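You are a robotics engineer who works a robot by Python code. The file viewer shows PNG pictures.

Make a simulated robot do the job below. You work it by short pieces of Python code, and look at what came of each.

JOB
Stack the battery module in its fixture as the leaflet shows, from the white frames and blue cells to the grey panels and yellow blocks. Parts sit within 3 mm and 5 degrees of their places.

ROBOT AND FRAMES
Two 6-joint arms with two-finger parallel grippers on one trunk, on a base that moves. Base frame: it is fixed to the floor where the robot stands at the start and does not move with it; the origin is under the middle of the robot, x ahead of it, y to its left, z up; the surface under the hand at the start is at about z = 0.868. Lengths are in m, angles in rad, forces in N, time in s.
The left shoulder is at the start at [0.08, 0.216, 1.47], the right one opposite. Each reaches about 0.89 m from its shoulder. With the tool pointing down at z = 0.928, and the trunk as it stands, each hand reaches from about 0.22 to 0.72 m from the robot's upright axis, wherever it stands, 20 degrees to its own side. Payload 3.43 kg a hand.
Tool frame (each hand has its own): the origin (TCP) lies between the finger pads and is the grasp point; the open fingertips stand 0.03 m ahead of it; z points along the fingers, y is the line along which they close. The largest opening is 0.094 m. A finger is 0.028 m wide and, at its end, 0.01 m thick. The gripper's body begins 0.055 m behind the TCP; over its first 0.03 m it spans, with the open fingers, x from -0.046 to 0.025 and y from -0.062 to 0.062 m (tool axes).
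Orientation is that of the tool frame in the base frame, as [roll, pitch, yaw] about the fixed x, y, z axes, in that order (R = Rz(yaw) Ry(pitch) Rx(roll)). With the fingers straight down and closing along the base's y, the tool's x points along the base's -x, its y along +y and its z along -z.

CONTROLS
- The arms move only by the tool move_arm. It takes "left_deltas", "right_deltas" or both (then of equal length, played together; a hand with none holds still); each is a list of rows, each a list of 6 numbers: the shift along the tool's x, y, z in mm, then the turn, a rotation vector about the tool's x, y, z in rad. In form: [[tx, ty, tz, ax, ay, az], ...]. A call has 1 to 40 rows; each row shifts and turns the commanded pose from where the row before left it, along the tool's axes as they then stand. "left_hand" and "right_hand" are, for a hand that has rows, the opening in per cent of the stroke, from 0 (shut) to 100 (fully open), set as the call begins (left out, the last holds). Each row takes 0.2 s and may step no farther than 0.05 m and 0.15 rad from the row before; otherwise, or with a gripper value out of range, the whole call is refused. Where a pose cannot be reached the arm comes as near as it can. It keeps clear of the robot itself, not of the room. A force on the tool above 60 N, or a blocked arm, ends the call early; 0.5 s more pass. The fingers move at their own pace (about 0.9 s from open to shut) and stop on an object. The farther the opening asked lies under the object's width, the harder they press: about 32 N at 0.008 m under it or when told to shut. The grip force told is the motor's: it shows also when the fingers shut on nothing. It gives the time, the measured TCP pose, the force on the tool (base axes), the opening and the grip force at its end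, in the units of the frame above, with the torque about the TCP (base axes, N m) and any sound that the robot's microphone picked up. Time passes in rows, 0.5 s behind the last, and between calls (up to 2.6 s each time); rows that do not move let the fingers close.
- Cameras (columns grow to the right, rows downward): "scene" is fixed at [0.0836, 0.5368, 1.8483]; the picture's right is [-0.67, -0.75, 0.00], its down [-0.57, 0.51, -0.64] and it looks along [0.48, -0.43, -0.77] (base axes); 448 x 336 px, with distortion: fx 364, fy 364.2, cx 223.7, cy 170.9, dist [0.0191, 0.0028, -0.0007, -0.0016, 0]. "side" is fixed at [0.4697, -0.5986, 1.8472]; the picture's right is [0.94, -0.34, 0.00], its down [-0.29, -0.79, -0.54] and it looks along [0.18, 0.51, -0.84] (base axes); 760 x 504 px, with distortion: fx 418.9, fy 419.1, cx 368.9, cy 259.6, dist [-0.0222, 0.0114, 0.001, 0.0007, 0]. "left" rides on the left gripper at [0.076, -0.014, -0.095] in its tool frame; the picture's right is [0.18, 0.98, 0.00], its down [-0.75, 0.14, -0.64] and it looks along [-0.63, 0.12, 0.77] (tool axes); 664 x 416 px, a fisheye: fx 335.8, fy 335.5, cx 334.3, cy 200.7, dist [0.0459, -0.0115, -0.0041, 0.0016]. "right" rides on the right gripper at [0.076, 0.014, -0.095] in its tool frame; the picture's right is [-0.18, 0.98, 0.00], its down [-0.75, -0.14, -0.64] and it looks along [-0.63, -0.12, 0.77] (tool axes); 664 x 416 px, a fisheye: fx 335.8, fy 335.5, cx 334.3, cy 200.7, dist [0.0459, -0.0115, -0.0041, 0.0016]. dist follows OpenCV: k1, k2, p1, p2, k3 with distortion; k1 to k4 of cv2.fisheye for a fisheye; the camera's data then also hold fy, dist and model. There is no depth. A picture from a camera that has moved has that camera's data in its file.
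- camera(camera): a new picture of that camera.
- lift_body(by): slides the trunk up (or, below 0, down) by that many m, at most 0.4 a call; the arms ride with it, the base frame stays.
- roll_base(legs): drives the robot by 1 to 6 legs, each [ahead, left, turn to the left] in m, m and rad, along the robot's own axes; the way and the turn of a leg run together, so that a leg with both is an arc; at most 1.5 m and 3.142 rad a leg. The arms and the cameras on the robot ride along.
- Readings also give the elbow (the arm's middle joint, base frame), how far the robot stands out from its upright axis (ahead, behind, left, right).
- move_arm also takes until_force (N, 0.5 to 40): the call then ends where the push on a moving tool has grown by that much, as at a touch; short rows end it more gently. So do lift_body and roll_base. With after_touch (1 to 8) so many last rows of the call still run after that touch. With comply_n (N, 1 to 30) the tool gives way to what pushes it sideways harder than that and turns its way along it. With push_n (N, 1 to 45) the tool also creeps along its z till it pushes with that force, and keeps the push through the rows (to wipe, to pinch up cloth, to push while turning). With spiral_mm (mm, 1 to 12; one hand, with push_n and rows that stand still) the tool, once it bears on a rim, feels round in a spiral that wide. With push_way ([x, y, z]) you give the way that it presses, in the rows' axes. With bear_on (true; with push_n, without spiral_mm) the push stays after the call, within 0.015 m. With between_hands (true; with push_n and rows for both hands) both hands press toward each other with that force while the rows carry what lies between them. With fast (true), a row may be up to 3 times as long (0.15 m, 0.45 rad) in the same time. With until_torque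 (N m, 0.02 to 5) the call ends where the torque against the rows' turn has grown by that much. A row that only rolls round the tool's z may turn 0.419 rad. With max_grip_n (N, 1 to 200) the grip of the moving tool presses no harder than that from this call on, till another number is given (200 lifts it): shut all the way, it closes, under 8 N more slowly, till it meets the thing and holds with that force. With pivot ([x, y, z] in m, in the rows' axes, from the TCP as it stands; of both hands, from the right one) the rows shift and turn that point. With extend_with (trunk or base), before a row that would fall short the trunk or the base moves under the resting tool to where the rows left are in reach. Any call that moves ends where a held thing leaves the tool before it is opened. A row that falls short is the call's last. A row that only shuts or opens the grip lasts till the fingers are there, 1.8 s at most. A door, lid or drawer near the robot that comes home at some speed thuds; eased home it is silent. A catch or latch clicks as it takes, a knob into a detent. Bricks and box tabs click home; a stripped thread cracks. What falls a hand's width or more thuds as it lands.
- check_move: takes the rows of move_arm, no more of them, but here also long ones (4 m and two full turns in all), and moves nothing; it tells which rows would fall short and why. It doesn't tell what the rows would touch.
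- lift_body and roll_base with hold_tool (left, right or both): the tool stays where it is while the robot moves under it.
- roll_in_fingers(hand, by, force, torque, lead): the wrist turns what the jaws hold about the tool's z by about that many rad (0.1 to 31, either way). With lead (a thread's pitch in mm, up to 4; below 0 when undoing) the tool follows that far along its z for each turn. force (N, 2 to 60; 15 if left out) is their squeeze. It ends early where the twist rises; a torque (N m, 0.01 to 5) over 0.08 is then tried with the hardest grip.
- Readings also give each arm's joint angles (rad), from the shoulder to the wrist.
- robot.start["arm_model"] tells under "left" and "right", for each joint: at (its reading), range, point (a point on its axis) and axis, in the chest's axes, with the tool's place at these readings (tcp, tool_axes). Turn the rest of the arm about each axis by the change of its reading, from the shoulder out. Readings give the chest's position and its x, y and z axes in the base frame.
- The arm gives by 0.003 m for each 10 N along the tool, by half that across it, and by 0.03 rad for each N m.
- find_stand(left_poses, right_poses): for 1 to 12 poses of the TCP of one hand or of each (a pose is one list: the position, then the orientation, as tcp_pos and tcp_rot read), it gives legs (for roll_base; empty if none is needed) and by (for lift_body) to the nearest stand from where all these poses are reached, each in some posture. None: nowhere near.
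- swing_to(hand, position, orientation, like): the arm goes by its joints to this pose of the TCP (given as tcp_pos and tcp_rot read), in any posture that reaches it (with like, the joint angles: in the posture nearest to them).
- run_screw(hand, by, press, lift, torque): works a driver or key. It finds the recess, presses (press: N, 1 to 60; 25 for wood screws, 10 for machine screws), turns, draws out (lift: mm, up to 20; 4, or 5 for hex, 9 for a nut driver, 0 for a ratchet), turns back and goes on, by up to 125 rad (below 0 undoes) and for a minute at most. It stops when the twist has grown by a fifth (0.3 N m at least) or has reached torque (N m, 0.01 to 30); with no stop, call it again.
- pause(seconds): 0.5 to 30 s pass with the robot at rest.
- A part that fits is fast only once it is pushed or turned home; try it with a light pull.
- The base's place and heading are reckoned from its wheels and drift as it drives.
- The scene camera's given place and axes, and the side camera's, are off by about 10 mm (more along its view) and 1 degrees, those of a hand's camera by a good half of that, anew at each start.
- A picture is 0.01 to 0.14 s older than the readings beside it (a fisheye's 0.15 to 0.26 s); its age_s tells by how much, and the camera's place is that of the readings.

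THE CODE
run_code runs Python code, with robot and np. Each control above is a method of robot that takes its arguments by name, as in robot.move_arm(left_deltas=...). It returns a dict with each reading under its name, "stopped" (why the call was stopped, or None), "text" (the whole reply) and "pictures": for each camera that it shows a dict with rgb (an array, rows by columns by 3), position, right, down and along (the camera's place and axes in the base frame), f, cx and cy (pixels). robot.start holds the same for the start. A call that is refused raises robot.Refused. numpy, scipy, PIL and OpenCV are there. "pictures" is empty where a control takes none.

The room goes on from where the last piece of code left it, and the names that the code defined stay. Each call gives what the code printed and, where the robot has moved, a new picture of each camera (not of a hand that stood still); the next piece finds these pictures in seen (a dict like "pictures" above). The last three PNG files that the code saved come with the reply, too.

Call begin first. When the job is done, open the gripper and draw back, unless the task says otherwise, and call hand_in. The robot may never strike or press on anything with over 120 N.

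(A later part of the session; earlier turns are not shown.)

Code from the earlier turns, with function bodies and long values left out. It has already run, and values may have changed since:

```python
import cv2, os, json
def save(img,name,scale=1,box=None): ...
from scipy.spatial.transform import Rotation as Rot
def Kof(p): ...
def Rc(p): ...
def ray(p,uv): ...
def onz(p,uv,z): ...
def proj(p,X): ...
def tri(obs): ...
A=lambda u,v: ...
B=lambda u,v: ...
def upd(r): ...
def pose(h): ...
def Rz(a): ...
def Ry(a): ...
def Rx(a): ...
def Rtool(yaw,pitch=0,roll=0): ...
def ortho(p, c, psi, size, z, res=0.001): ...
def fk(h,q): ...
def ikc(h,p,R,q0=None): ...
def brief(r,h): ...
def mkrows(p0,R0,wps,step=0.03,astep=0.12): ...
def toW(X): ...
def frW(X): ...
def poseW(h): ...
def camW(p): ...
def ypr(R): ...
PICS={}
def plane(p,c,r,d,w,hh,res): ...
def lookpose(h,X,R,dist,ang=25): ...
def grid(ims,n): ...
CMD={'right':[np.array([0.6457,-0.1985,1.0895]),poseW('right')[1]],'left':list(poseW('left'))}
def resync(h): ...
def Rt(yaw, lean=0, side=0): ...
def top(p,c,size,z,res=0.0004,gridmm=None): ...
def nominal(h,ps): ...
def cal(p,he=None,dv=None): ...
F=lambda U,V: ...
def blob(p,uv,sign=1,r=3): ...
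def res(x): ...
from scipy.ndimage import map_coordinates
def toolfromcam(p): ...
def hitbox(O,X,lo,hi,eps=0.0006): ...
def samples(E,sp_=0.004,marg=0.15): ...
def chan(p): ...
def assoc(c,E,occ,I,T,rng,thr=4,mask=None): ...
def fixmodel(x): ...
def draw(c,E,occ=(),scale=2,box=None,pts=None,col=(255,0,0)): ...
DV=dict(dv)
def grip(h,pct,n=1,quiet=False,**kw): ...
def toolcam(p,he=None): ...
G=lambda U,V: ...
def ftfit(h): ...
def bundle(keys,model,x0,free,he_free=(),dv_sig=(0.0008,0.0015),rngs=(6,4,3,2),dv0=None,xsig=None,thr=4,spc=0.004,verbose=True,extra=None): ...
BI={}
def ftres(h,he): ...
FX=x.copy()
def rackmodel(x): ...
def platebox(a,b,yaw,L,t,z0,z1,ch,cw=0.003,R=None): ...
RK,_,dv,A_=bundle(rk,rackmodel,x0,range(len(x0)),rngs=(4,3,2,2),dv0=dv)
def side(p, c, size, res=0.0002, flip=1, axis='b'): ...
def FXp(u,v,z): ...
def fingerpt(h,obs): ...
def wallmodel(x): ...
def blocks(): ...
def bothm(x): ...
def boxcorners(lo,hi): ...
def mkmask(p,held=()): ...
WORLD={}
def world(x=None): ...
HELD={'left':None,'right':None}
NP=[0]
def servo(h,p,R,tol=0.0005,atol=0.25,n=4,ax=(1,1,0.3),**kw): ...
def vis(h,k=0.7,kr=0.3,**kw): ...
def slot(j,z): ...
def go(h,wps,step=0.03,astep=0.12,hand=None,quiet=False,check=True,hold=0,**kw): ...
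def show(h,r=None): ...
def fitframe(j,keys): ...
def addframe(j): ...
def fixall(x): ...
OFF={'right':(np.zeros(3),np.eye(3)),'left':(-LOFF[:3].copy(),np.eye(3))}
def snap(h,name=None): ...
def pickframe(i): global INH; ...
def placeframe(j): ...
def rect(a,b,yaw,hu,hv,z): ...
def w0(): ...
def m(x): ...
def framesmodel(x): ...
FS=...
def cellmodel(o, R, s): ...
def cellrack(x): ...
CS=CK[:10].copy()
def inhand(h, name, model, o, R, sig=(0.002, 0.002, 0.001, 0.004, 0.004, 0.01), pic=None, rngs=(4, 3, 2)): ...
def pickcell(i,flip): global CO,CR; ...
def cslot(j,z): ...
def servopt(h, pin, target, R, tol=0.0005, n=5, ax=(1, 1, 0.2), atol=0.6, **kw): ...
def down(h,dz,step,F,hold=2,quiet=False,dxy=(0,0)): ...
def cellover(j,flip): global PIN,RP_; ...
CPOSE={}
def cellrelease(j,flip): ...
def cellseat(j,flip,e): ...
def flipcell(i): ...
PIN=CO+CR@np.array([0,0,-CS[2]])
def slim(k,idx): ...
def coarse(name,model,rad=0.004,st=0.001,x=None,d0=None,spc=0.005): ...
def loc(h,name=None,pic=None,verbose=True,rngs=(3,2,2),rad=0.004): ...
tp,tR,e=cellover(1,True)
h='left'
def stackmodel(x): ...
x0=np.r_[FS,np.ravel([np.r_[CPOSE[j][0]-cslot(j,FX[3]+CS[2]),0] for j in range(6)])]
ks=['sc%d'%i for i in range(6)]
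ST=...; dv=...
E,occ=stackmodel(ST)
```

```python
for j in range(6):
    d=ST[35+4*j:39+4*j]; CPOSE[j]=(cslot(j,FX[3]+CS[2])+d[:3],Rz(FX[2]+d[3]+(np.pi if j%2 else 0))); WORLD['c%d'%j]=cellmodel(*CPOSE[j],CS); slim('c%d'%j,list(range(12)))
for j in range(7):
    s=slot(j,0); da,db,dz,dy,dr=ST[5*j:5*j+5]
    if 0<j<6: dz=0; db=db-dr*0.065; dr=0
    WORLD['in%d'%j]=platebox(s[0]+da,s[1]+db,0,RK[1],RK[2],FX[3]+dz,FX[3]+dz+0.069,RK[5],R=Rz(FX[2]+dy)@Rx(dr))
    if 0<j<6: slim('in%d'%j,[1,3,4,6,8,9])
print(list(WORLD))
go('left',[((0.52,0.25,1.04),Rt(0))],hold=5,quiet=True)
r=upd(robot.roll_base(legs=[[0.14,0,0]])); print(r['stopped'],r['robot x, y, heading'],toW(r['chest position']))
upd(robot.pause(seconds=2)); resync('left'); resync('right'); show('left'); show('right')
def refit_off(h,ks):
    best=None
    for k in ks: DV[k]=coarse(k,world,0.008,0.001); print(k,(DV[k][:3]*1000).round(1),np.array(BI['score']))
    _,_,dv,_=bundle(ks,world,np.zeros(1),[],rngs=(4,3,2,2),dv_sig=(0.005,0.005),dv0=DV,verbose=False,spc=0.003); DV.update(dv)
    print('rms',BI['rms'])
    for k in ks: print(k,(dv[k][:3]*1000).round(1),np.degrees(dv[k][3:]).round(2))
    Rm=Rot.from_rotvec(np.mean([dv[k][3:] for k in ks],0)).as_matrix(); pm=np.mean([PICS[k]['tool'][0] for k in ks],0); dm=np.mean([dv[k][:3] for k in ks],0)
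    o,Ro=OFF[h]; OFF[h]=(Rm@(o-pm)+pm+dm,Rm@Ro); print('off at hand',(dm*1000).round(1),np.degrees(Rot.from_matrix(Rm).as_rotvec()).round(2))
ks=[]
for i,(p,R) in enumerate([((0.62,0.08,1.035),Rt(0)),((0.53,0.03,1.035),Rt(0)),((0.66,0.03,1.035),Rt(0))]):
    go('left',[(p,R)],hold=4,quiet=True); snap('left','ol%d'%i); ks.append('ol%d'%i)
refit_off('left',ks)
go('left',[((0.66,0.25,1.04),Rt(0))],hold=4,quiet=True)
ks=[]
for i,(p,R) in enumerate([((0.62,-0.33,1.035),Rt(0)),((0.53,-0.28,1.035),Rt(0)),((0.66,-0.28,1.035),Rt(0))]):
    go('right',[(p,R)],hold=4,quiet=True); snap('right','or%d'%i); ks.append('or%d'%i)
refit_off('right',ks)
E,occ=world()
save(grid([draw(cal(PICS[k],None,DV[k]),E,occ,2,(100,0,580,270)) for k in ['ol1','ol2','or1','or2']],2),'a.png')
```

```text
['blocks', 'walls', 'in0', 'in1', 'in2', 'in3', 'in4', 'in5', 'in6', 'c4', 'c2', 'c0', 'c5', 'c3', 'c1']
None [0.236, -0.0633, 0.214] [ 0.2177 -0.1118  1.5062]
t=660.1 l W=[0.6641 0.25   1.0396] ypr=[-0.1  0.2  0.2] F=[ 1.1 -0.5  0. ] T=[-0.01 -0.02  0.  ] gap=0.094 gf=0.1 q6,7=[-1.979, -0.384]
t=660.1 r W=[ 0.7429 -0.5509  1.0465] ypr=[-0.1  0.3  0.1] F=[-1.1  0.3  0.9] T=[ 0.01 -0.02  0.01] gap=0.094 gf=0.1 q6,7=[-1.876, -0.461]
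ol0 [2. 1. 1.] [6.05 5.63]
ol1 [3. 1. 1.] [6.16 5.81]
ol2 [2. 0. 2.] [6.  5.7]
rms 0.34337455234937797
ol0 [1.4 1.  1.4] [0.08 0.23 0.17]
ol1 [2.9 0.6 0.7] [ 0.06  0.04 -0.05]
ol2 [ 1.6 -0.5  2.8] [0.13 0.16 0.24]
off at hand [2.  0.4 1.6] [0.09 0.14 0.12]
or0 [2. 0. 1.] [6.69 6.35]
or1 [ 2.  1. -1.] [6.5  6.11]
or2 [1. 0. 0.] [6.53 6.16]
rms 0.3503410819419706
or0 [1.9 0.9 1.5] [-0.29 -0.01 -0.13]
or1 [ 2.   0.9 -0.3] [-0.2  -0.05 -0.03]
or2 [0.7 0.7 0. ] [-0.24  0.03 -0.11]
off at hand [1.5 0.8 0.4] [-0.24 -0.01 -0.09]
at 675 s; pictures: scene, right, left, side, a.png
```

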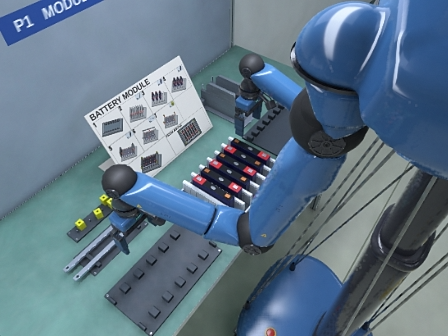

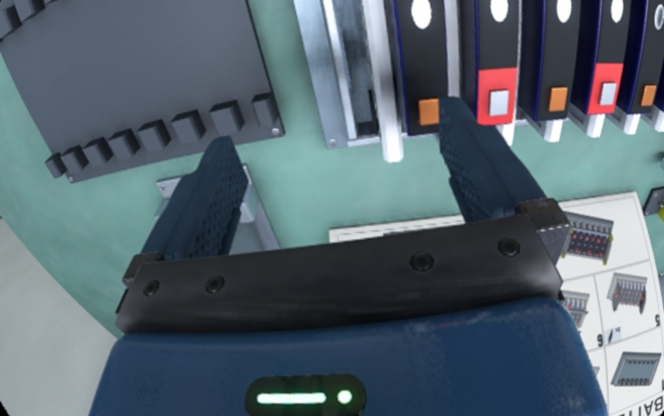

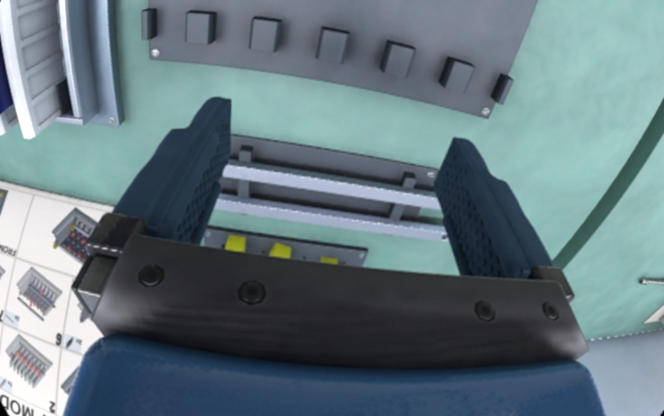

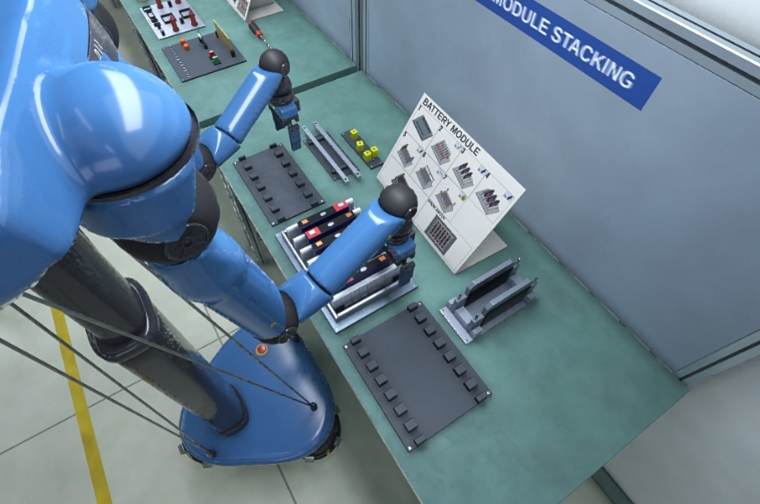

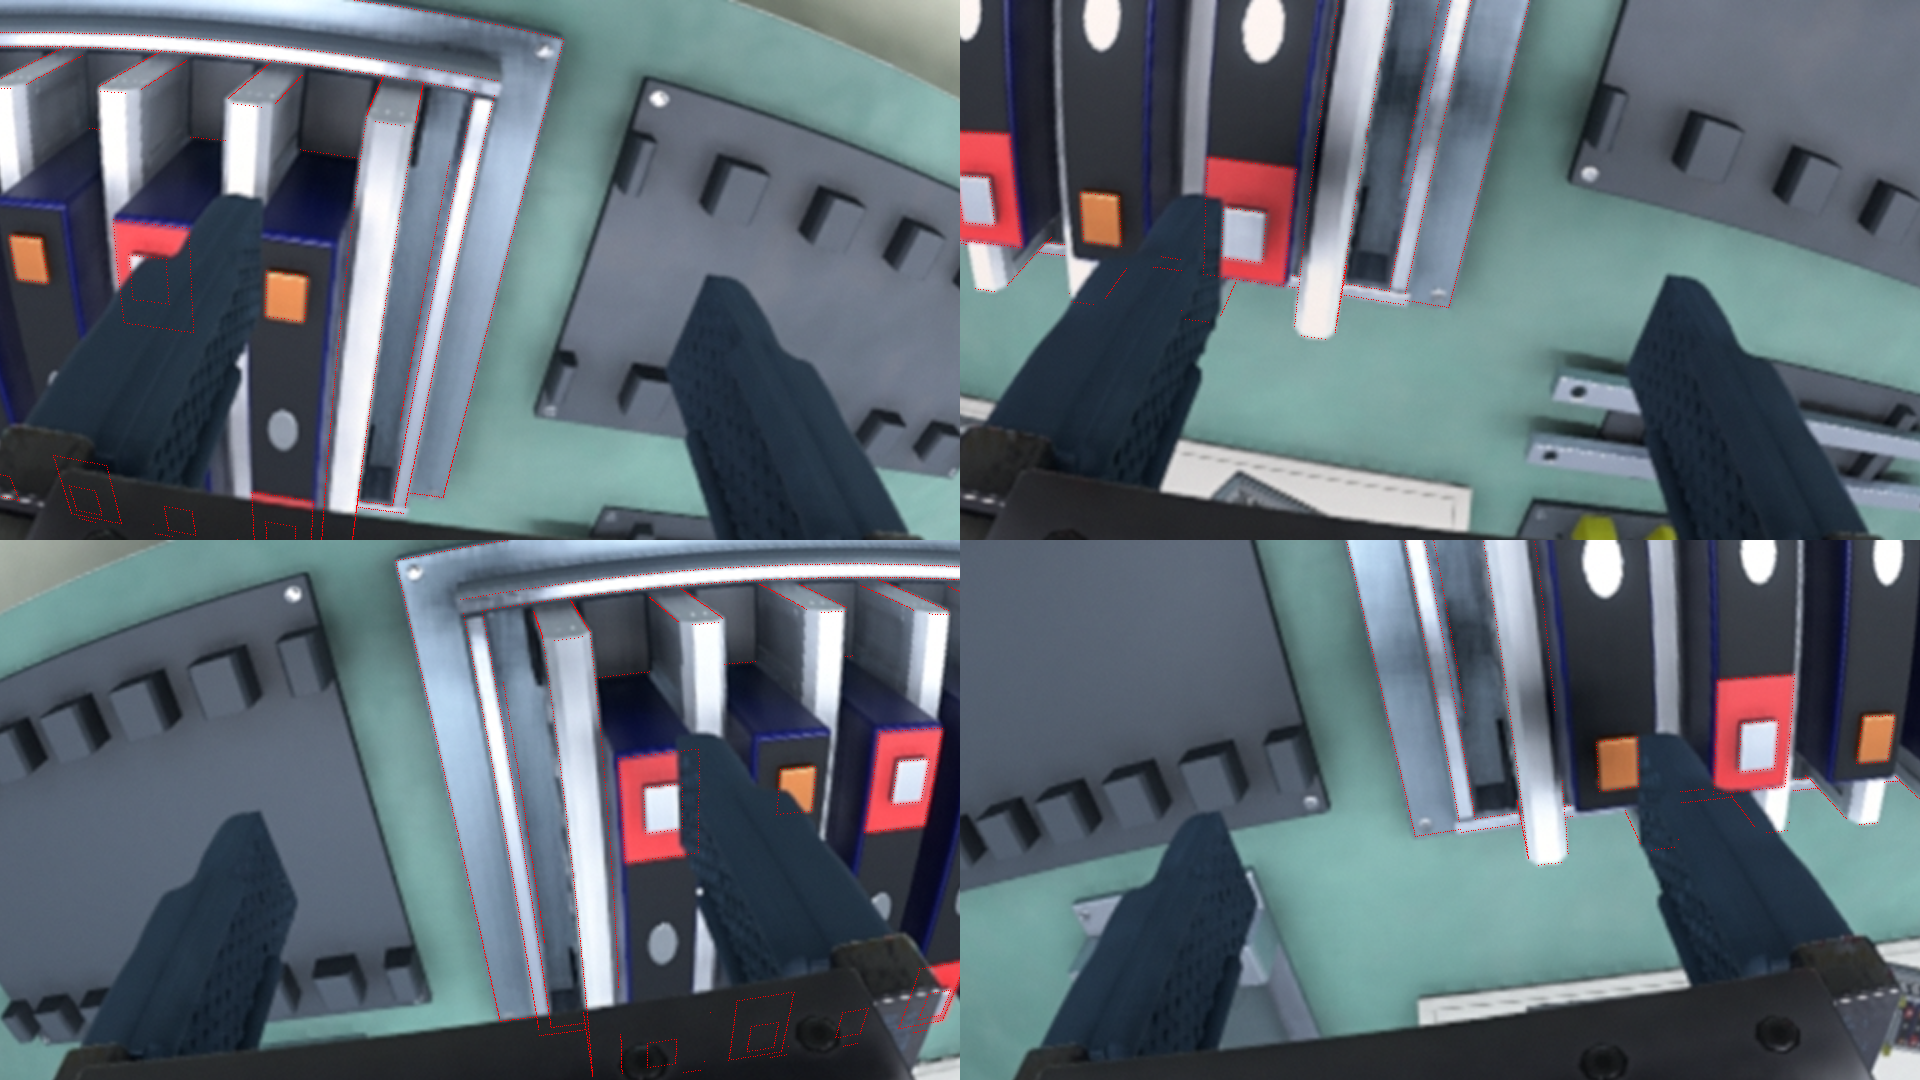

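```python
OFF={'right':(np.array([0.0015,0.0003,0.0]),np.eye(3)),'left':(np.array([0.0004,0.0003,0.0008]),np.eye(3))}
for k in ['or0','or1','or2','ol0','ol1','ol2']:
    tp,tR=toolfromcam(PICS[k]); PICS[k]['tool']=(tp+OFF[PICS[k]['hand']][0],tR); DV[k]=np.zeros(6)
h='right'; vis(h)
views=[((0.72,-0.40,1.04),Rt(0)),((0.74,-0.47,1.03),Rt(0)),((0.84,-0.44,1.07),Rt(0)),((0.83,-0.40,1.05),Rt(-80)),((0.86,-0.44,1.07),Rt(0)),((0.86,-0.53,1.03),Rt(90)),((0.85,-0.56,1.0),Rt(90,0,25)),((0.87,-0.47,1.07),Rt(170)),((0.8,-0.5,1.06),Rt(80)),((0.72,-0.45,1.02),Rt(0,25))]
pk=[]
for i,(p,R) in enumerate(views):
    try: go(h,[(p,R)],hold=4,quiet=True)
    except RuntimeError: continue
    snap(h,'pn%d'%i); pk.append('pn%d'%i)
print(pk)
save(grid([PICS[k]['rgb'][:290] for k in pk[:6]],2),'a.png',1.45)
save(grid([PICS[k]['rgb'][:290] for k in pk[6:]],2),'b.png',1.45)
```

```text
loc L218 n=416 rms=0.41 sc=[6.52 6.1 ] pos=[ 0.6605 -0.2809  1.0351] ypr=[-0.18 -0.29 -0.06] dcam=[-0.6  0.  -0.3] [-0.06  0.   -0.03] -cmd=[ 0.5 -0.9  0.1] sd=[0.15 0.1  0.15]
NOT MOVED: right hand would fall short: row 3, 4 (row 3: the arm is stretched; short by 0.008 m and 0.07 rad; the last pose is in reach with the trunk moved by -0.1 m; with extend_with the robot looks for a place from which the rows are in reach)
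NOT MOVED: right hand would fall short: row 11, 12 (row 11: joint 6 at its end (1 is at the shoulder); short by 0.003 m and 0.087 rad; no clear posture reaches the last pose from here; it does with the base 0.071 m ahead and 0.071 to the left; it does with the tool turned by [0.384, -0.349, 0.0] rad about the base axes; with extend_with the robot looks for a place from which the rows are in reach)
['pn0', 'pn1', 'pn2', 'pn3', 'pn4', 'pn5', 'pn8', 'pn9']
at 696 s; pictures: scene, right, side, a.png, b.png
```

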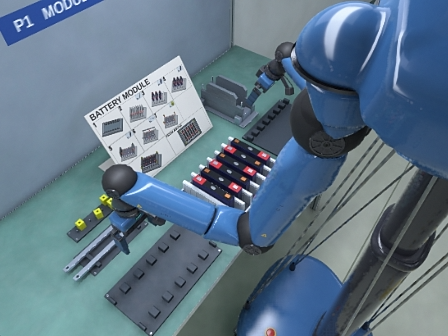

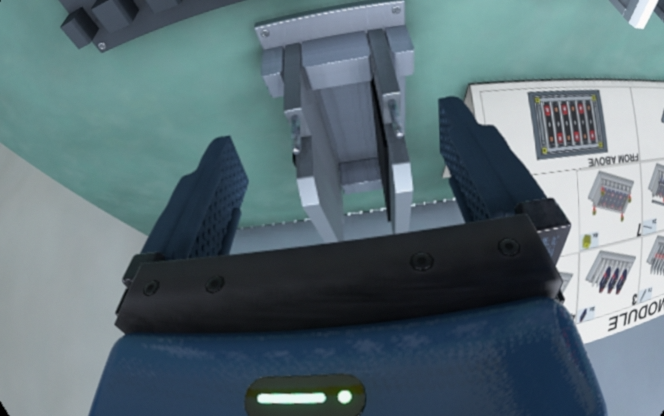

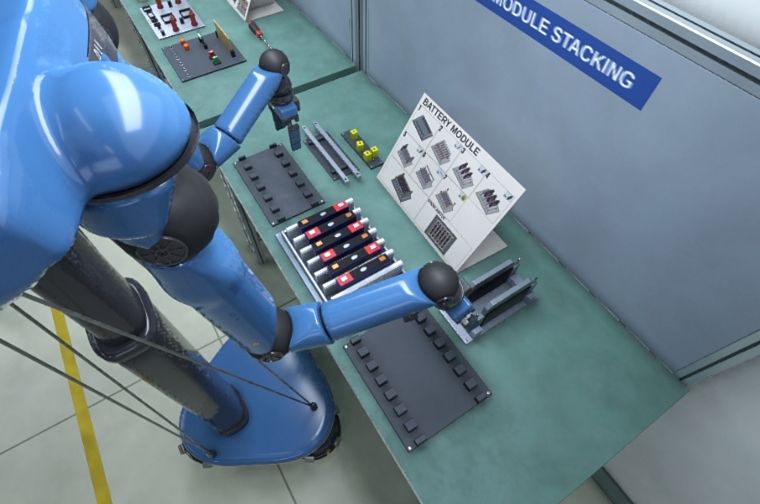

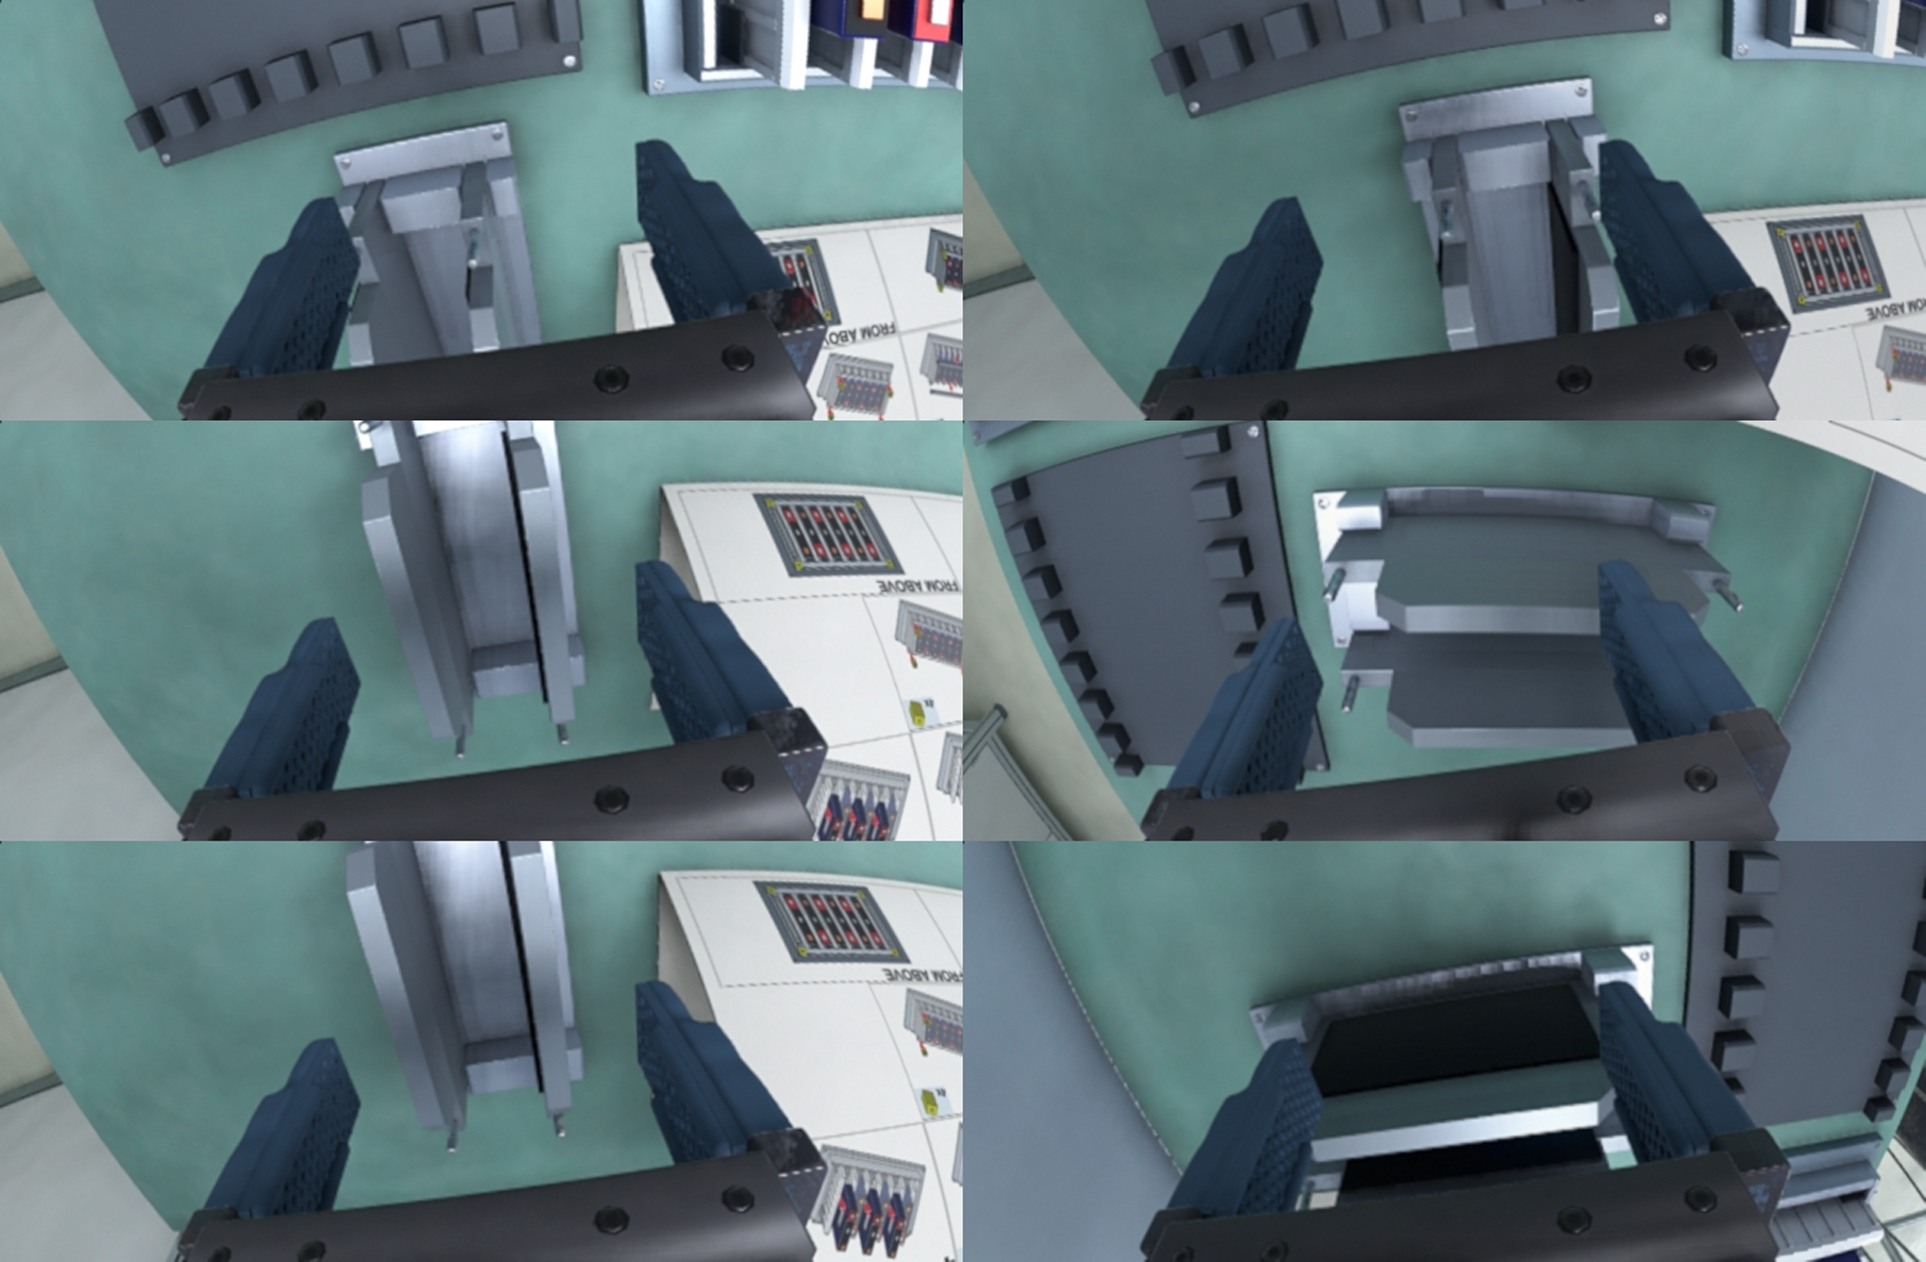

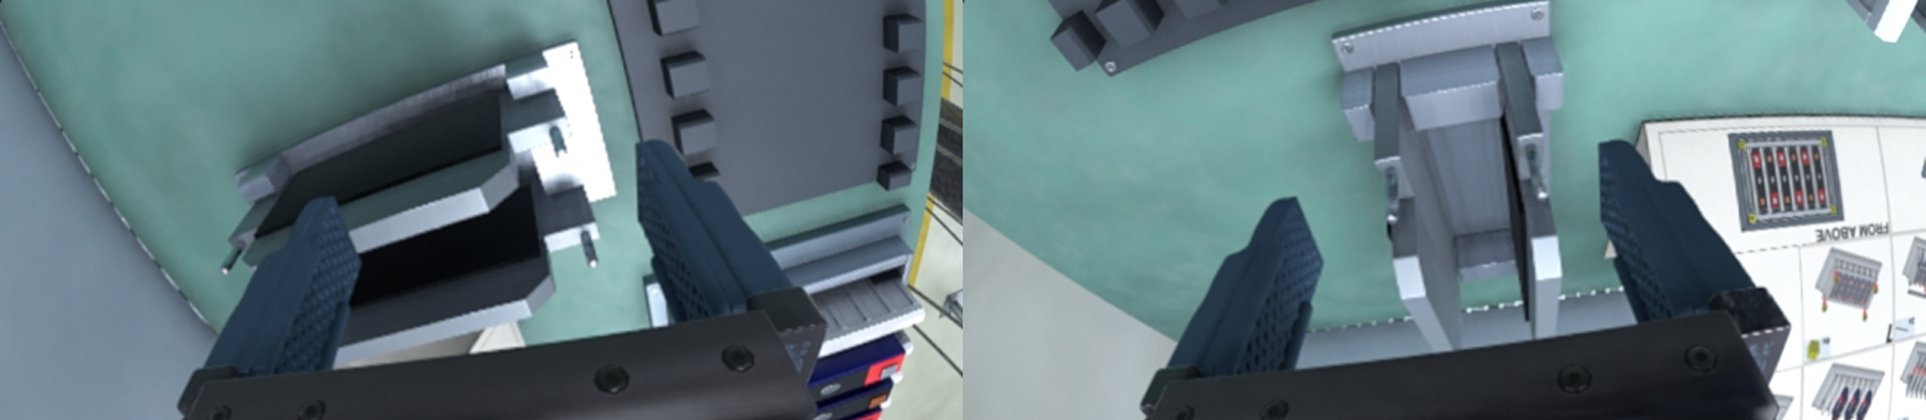

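```python
S=lambda U,V,ox,oy:((U-ox+.5)/1.45-.5,(V-oy+.5)/1.45-.5)
C=lambda k:cal(PICS[k],None,DV.get(k))
print('A far',*tri([(C('pn2'),S(565,742,0,420)),(C('pn4'),S(561,1133,0,841)),(C('pn3'),S(1739,607,963,420))]))
print('B far',*tri([(C('pn2'),S(459,754,0,420)),(C('pn4'),S(451,1149,0,841)),(C('pn8'),S(225,270,0,0))]))
print('A near',*tri([(C('pn3'),S(1328,599,963,420)),(C('pn8'),S(594,263,0,0)),(C('pn0'),S(472,263,0,0)),(C('pn1'),S(1596,215,963,0)),(C('pn9'),S(1543,196,963,0))]))
print('B near',*tri([(C('pn3'),S(1346,709,963,420)),(C('pn1'),S(1448,233,963,0)),(C('pn9'),S(1392,216,963,0))]))
def sideg(p,c,size,res=0.0002):
    im=plane(p,c,(1,0,0),(0,0,-1),size[0],size[1],res); im=(255*(im/255.)**0.7).astype(np.uint8); H,Wd=im.shape[:2]
    for a in np.arange(np.ceil((c[0]-size[0]/2)*100),(c[0]+size[0]/2)*100):
        u=int(round(Wd/2+(a/100-c[0])/res)); cv2.line(im,(u,0),(u,12),(255,255,0),1); cv2.putText(im,'%d'%(a*10),(u-14,24),0,0.4,(255,0,0),1)
    for z in np.arange(np.ceil((c[2]-size[1]/2)*100),(c[2]+size[1]/2)*100):
        v=int(round(H/2-(z/100-c[2])/res)); cv2.line(im,(0,v),(12,v),(255,255,0),1); cv2.putText(im,'%d'%(z*10),(14,v+4),0,0.4,(255,0,0),1)
    return im
save(np.vstack([sideg(C('pn3'),(0.865,-0.413,0.925),(0.26,0.14)),sideg(C('pn8'),(0.865,-0.476,0.925),(0.26,0.14))]),'a.png')
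save(grid([cv2.resize(PICS[k]['rgb'][b[1]:b[3],b[0]:b[2]],None,fx=6,fy=6,interpolation=cv2.INTER_CUBIC) for k,b in [('pn3',(230,70,380,220)),('pn3',(450,60,600,210)),('pn9',(270,40,420,190)),('pn8',(300,50,450,200))]],2),'b.png')
```

```text
A far [ 0.9645 -0.4175  0.9643] [array([-1.3, -0.9]), array([1.6, 0.8]), array([0.1, 0.2])]
B far [ 0.967  -0.4831  0.9606] [array([-0.9,  0.1]), array([1. , 0.6]), array([ 0.6, -0.4])]
A near [ 0.7743 -0.4145  0.9643] [array([ 0.8, -1.1]), array([1.7, 1. ]), array([0.6, 0.9]), array([-0.3,  0.6]), array([-2.5, -1. ])]
B near [ 0.7723 -0.4775  0.9642] [array([-0.4, -0.5]), array([0.3, 0.8]), array([-0.8, -0.1])]
at 696 s; pictures: a.png, b.png
```

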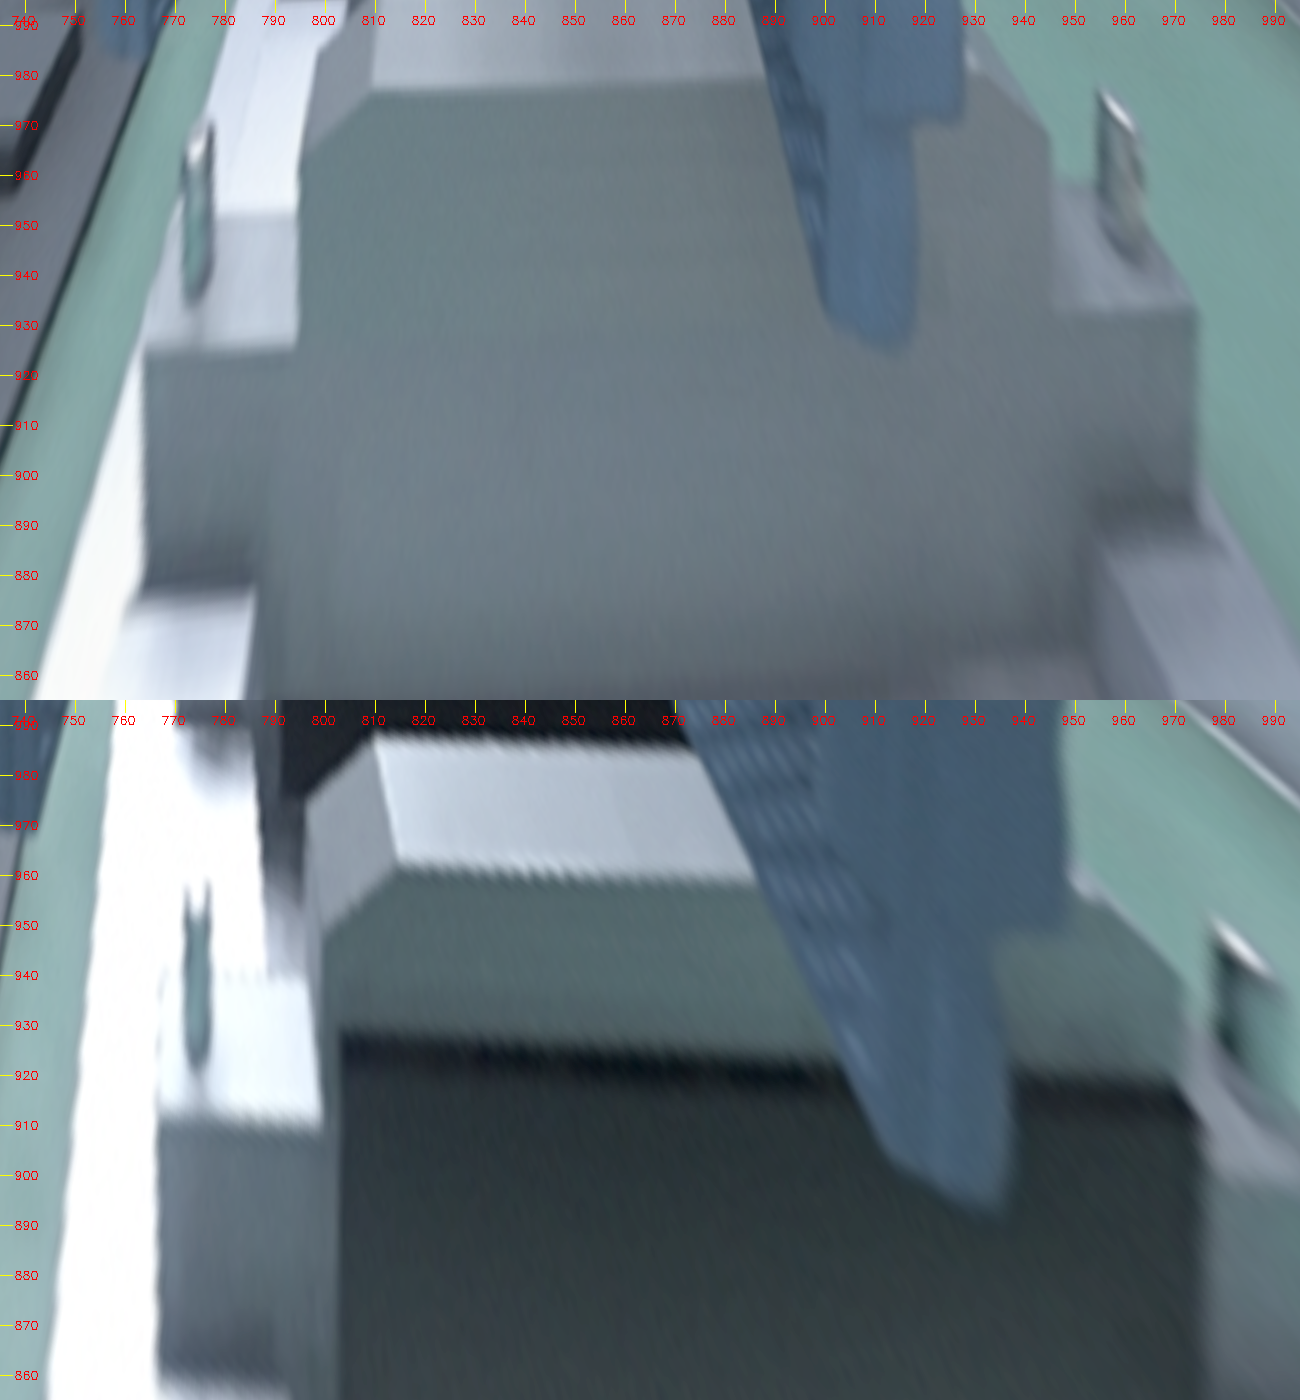

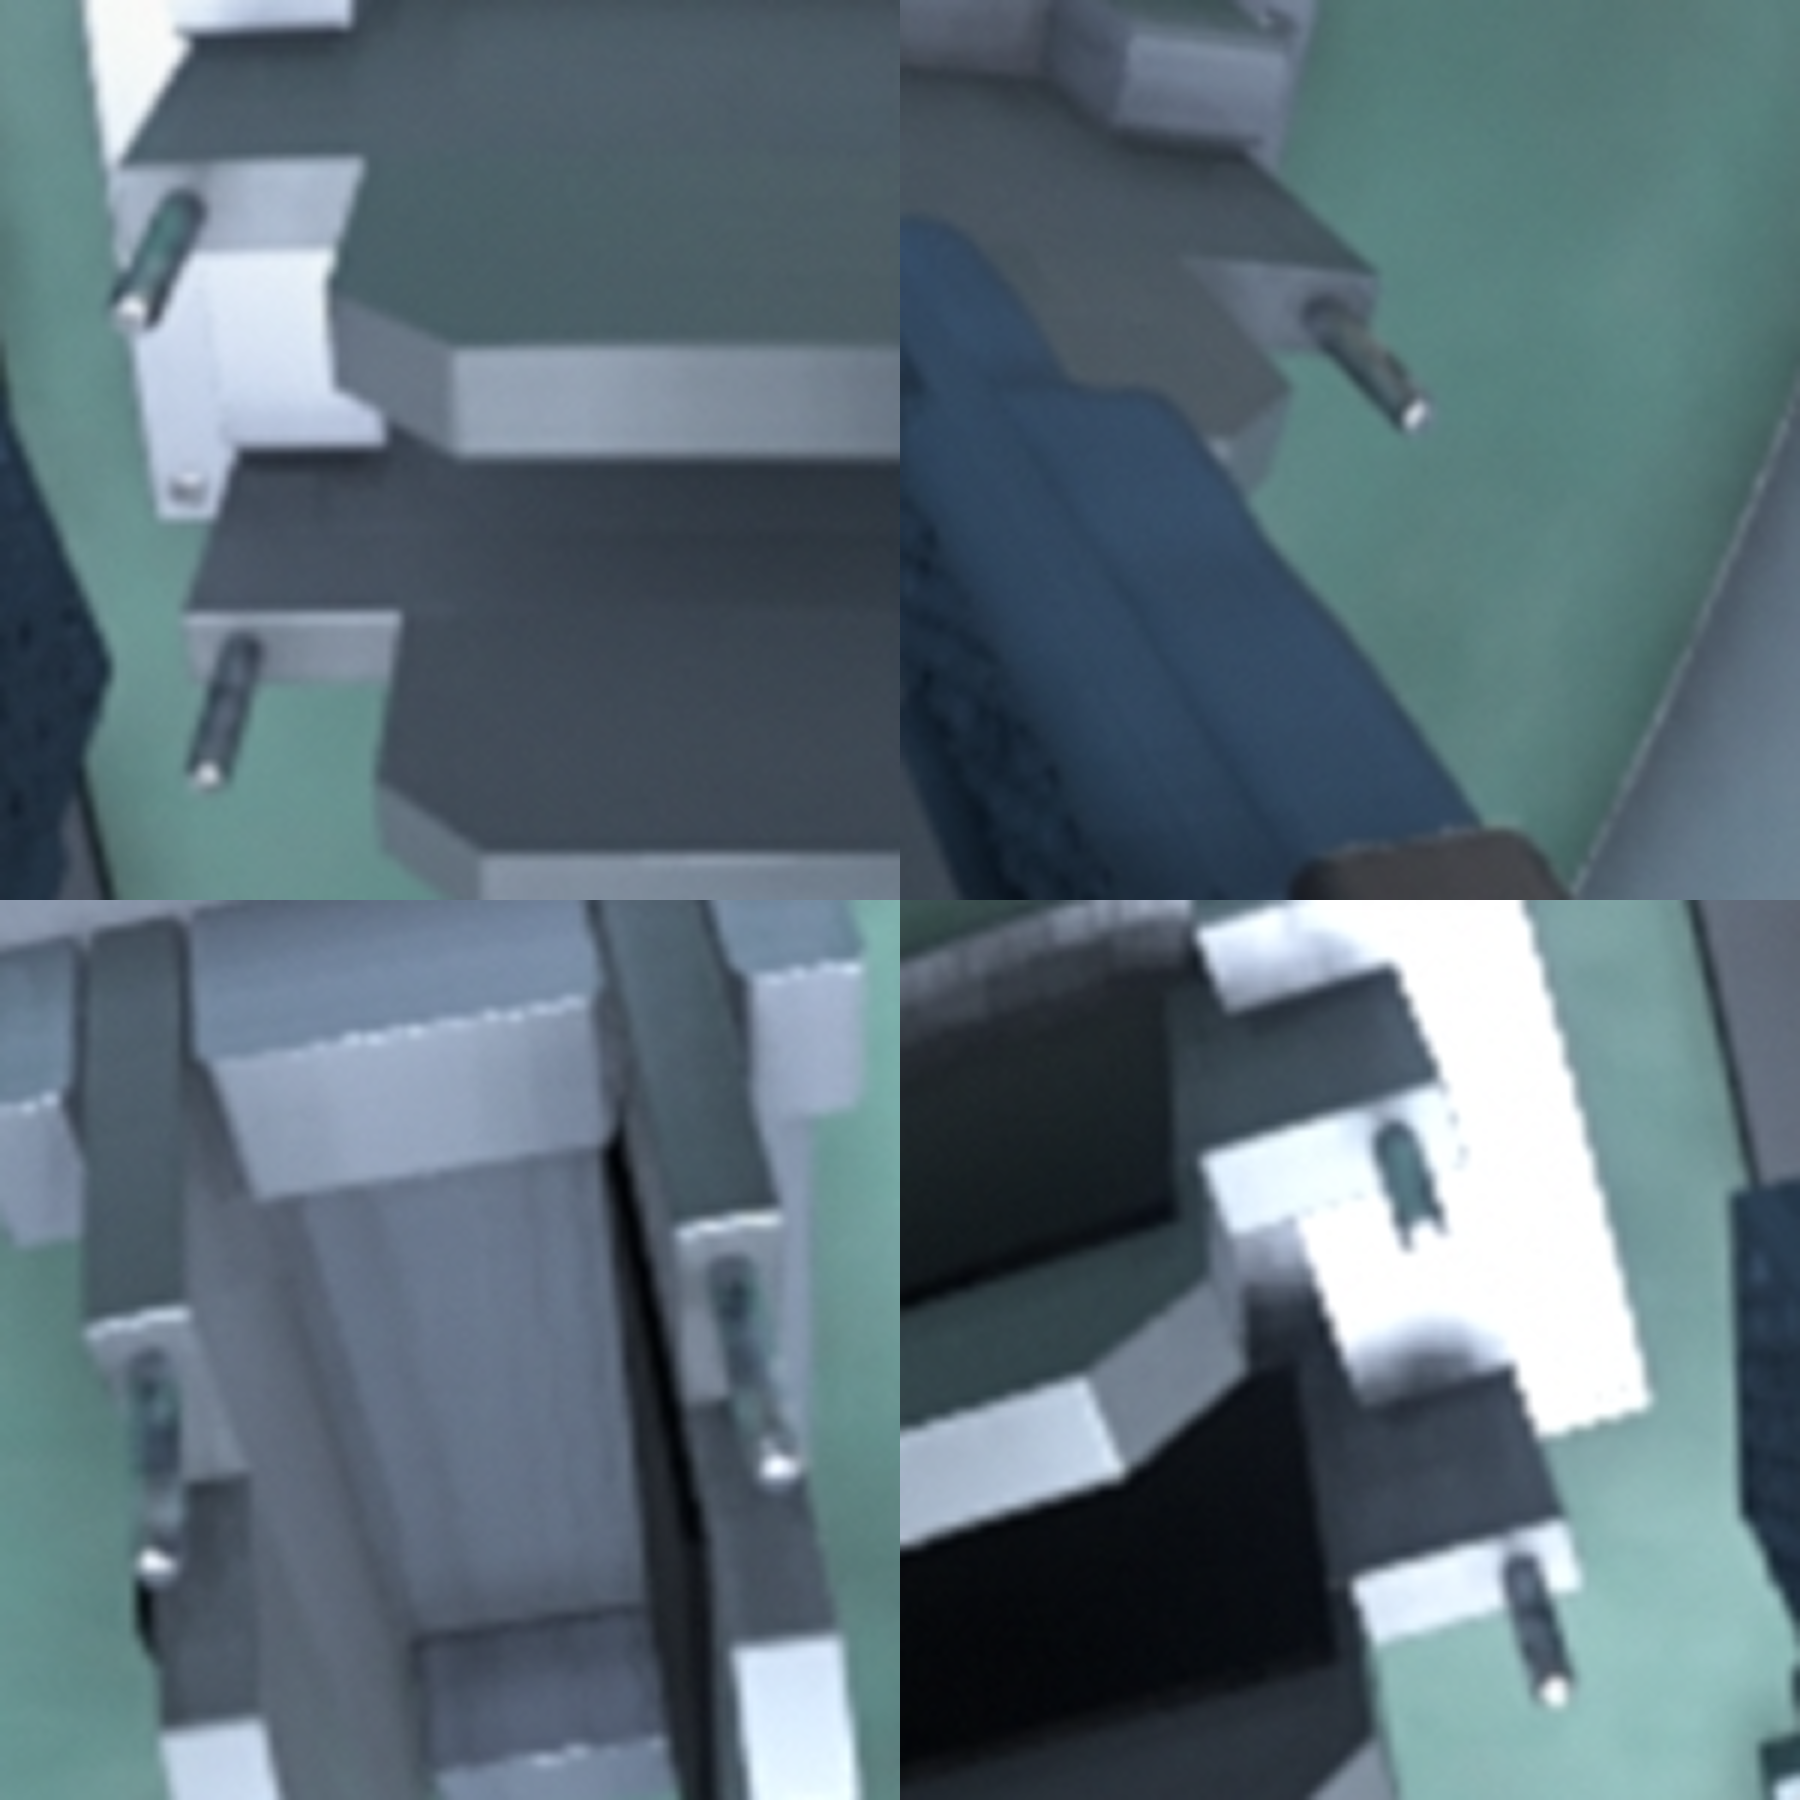

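```python
def panelmodel(o,R,s,pins=True):
    # o: centre of the top face; pad on local -y
    L,t,ds,hu,ch,H,pu,dp,pr=s; E=[]
    for k in(-1,1):
        y=k*t/2
        E.append([(-hu+ch,y,0),(hu-ch,y,0)])
        for q in(-1,1):
            E+=[[(q*(hu-ch),y,0),(q*hu,y,-ch)],[(q*hu,y,-ch),(q*hu,y,-ds)],[(q*hu,y,-ds),(q*L/2,y,-ds)],[(q*L/2,y,-ds),(q*L/2,y,-H+0.025)]]
        E+=[[(k*(hu-ch),-t/2,0),(k*(hu-ch),t/2,0)],[(k*hu,-t/2,-ch),(k*hu,t/2,-ch)],[(k*L/2,-t/2,-ds),(k*L/2,t/2,-ds)],[(k*hu,-t/2,-ds),(k*hu,t/2,-ds)],[(k*L/2,-t/2,-H),(k*L/2,t/2,-H)]]
    occ=[(o,R,(-L/2,-t/2,-H),(L/2,t/2,-ds)),(o,R,(-hu,-t/2,-ds),(hu,t/2,-ch)),(o,R,(-hu+ch,-t/2,-ch),(hu-ch,t/2,0)),(o,R,(-hu,-t/2-0.003,-H+0.005),(hu,-t/2,-0.028))]
    for q in(-1,1):
        Rq=R@Ry(q*np.pi/4); oq=o+R@np.array([q*(hu-ch),0,-ch]); d=ch/np.sqrt(2)
        occ.append((oq,Rq,(-d,-t/2,0),(d,t/2,d)))
        if pins: occ.append((o,R,(q*pu-pr,-pr,-ds),(q*pu+pr,pr,-dp)))
    return np.array(E)@R.T+o,occ
def panelrack(x):
    E,occ=world(); E=[E]
    for i in range(2):
        e,o=panelmodel(np.array([x[10+3*i],x[11+3*i],x[9]]),Rz(x[12+3*i]),x[:9]); E.append(e); occ=occ+o
    return np.concatenate(E),occ
x0=np.r_[0.208,0.012,0.042,0.075,0.013,0.108,0.0955,0.012,0.003,0.977,0.8695,-0.416,-0.016,0.8685,-0.479,-0.016]
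E,occ=panelrack(x0)
PR,_,dv,_=bundle(pk,panelrack,x0,[0,1,2,3,4,5,9,10,11,12,13,14,15],rngs=(7,6,4,3,2,2),dv_sig=(0.0012,0.001),xsig=[.003]*16,thr=3,spc=0.002)
for k in pk: print(k,(dv[k][:3]*1000).round(1),np.degrees(dv[k][3:]).round(2))
DV.update(dv); E,occ=panelrack(PR)
save(grid([draw(C(k),E,occ,3,b) for k,b in [('pn1',(220,40,520,250)),('pn2',(200,20,500,230)),('pn3',(230,30,530,240)),('pn8',(140,20,440,230))]],2),'a.png')
```

```text
n [548, 420, 388, 447, 342, 496, 902, 435] rms 0.38
x [ 0.208   0.0122  0.0482  0.0741  0.0135  0.1166  0.0955  0.012   0.003   0.9844  0.8715 -0.4171 -0.0162  0.8703 -0.4812 -0.0172]
sd(mm) [0.33 0.04 0.13 0.13 0.07 0.34 0.21 0.26 0.16 0.69 0.27 0.18 0.6 ]
pn0 [ 0.6 -0.4  1.6] [ 0.02  0.05 -0.06]
pn1 [ 2.2 -1.  -1.2] [-0.01  0.01 -0.06]
pn2 [ 0.9 -0.8  0.7] [-0.02 -0.02 -0.09]
pn3 [ 1.8 -0.4  1.2] [ 0.06  0.04 -0.04]
pn4 [0.8 0.6 1.3] [-0.    0.    0.02]
pn5 [ 0.2 -1.2 -1.4] [ 0.02 -0.01 -0.01]
pn8 [-0.5 -0.3  1. ] [-0.04 -0.06  0.31]
pn9 [ 0.5 -1.9 -0.6] [ 0.03  0.01 -0.1 ]
at 696 s; pictures: a.png
```

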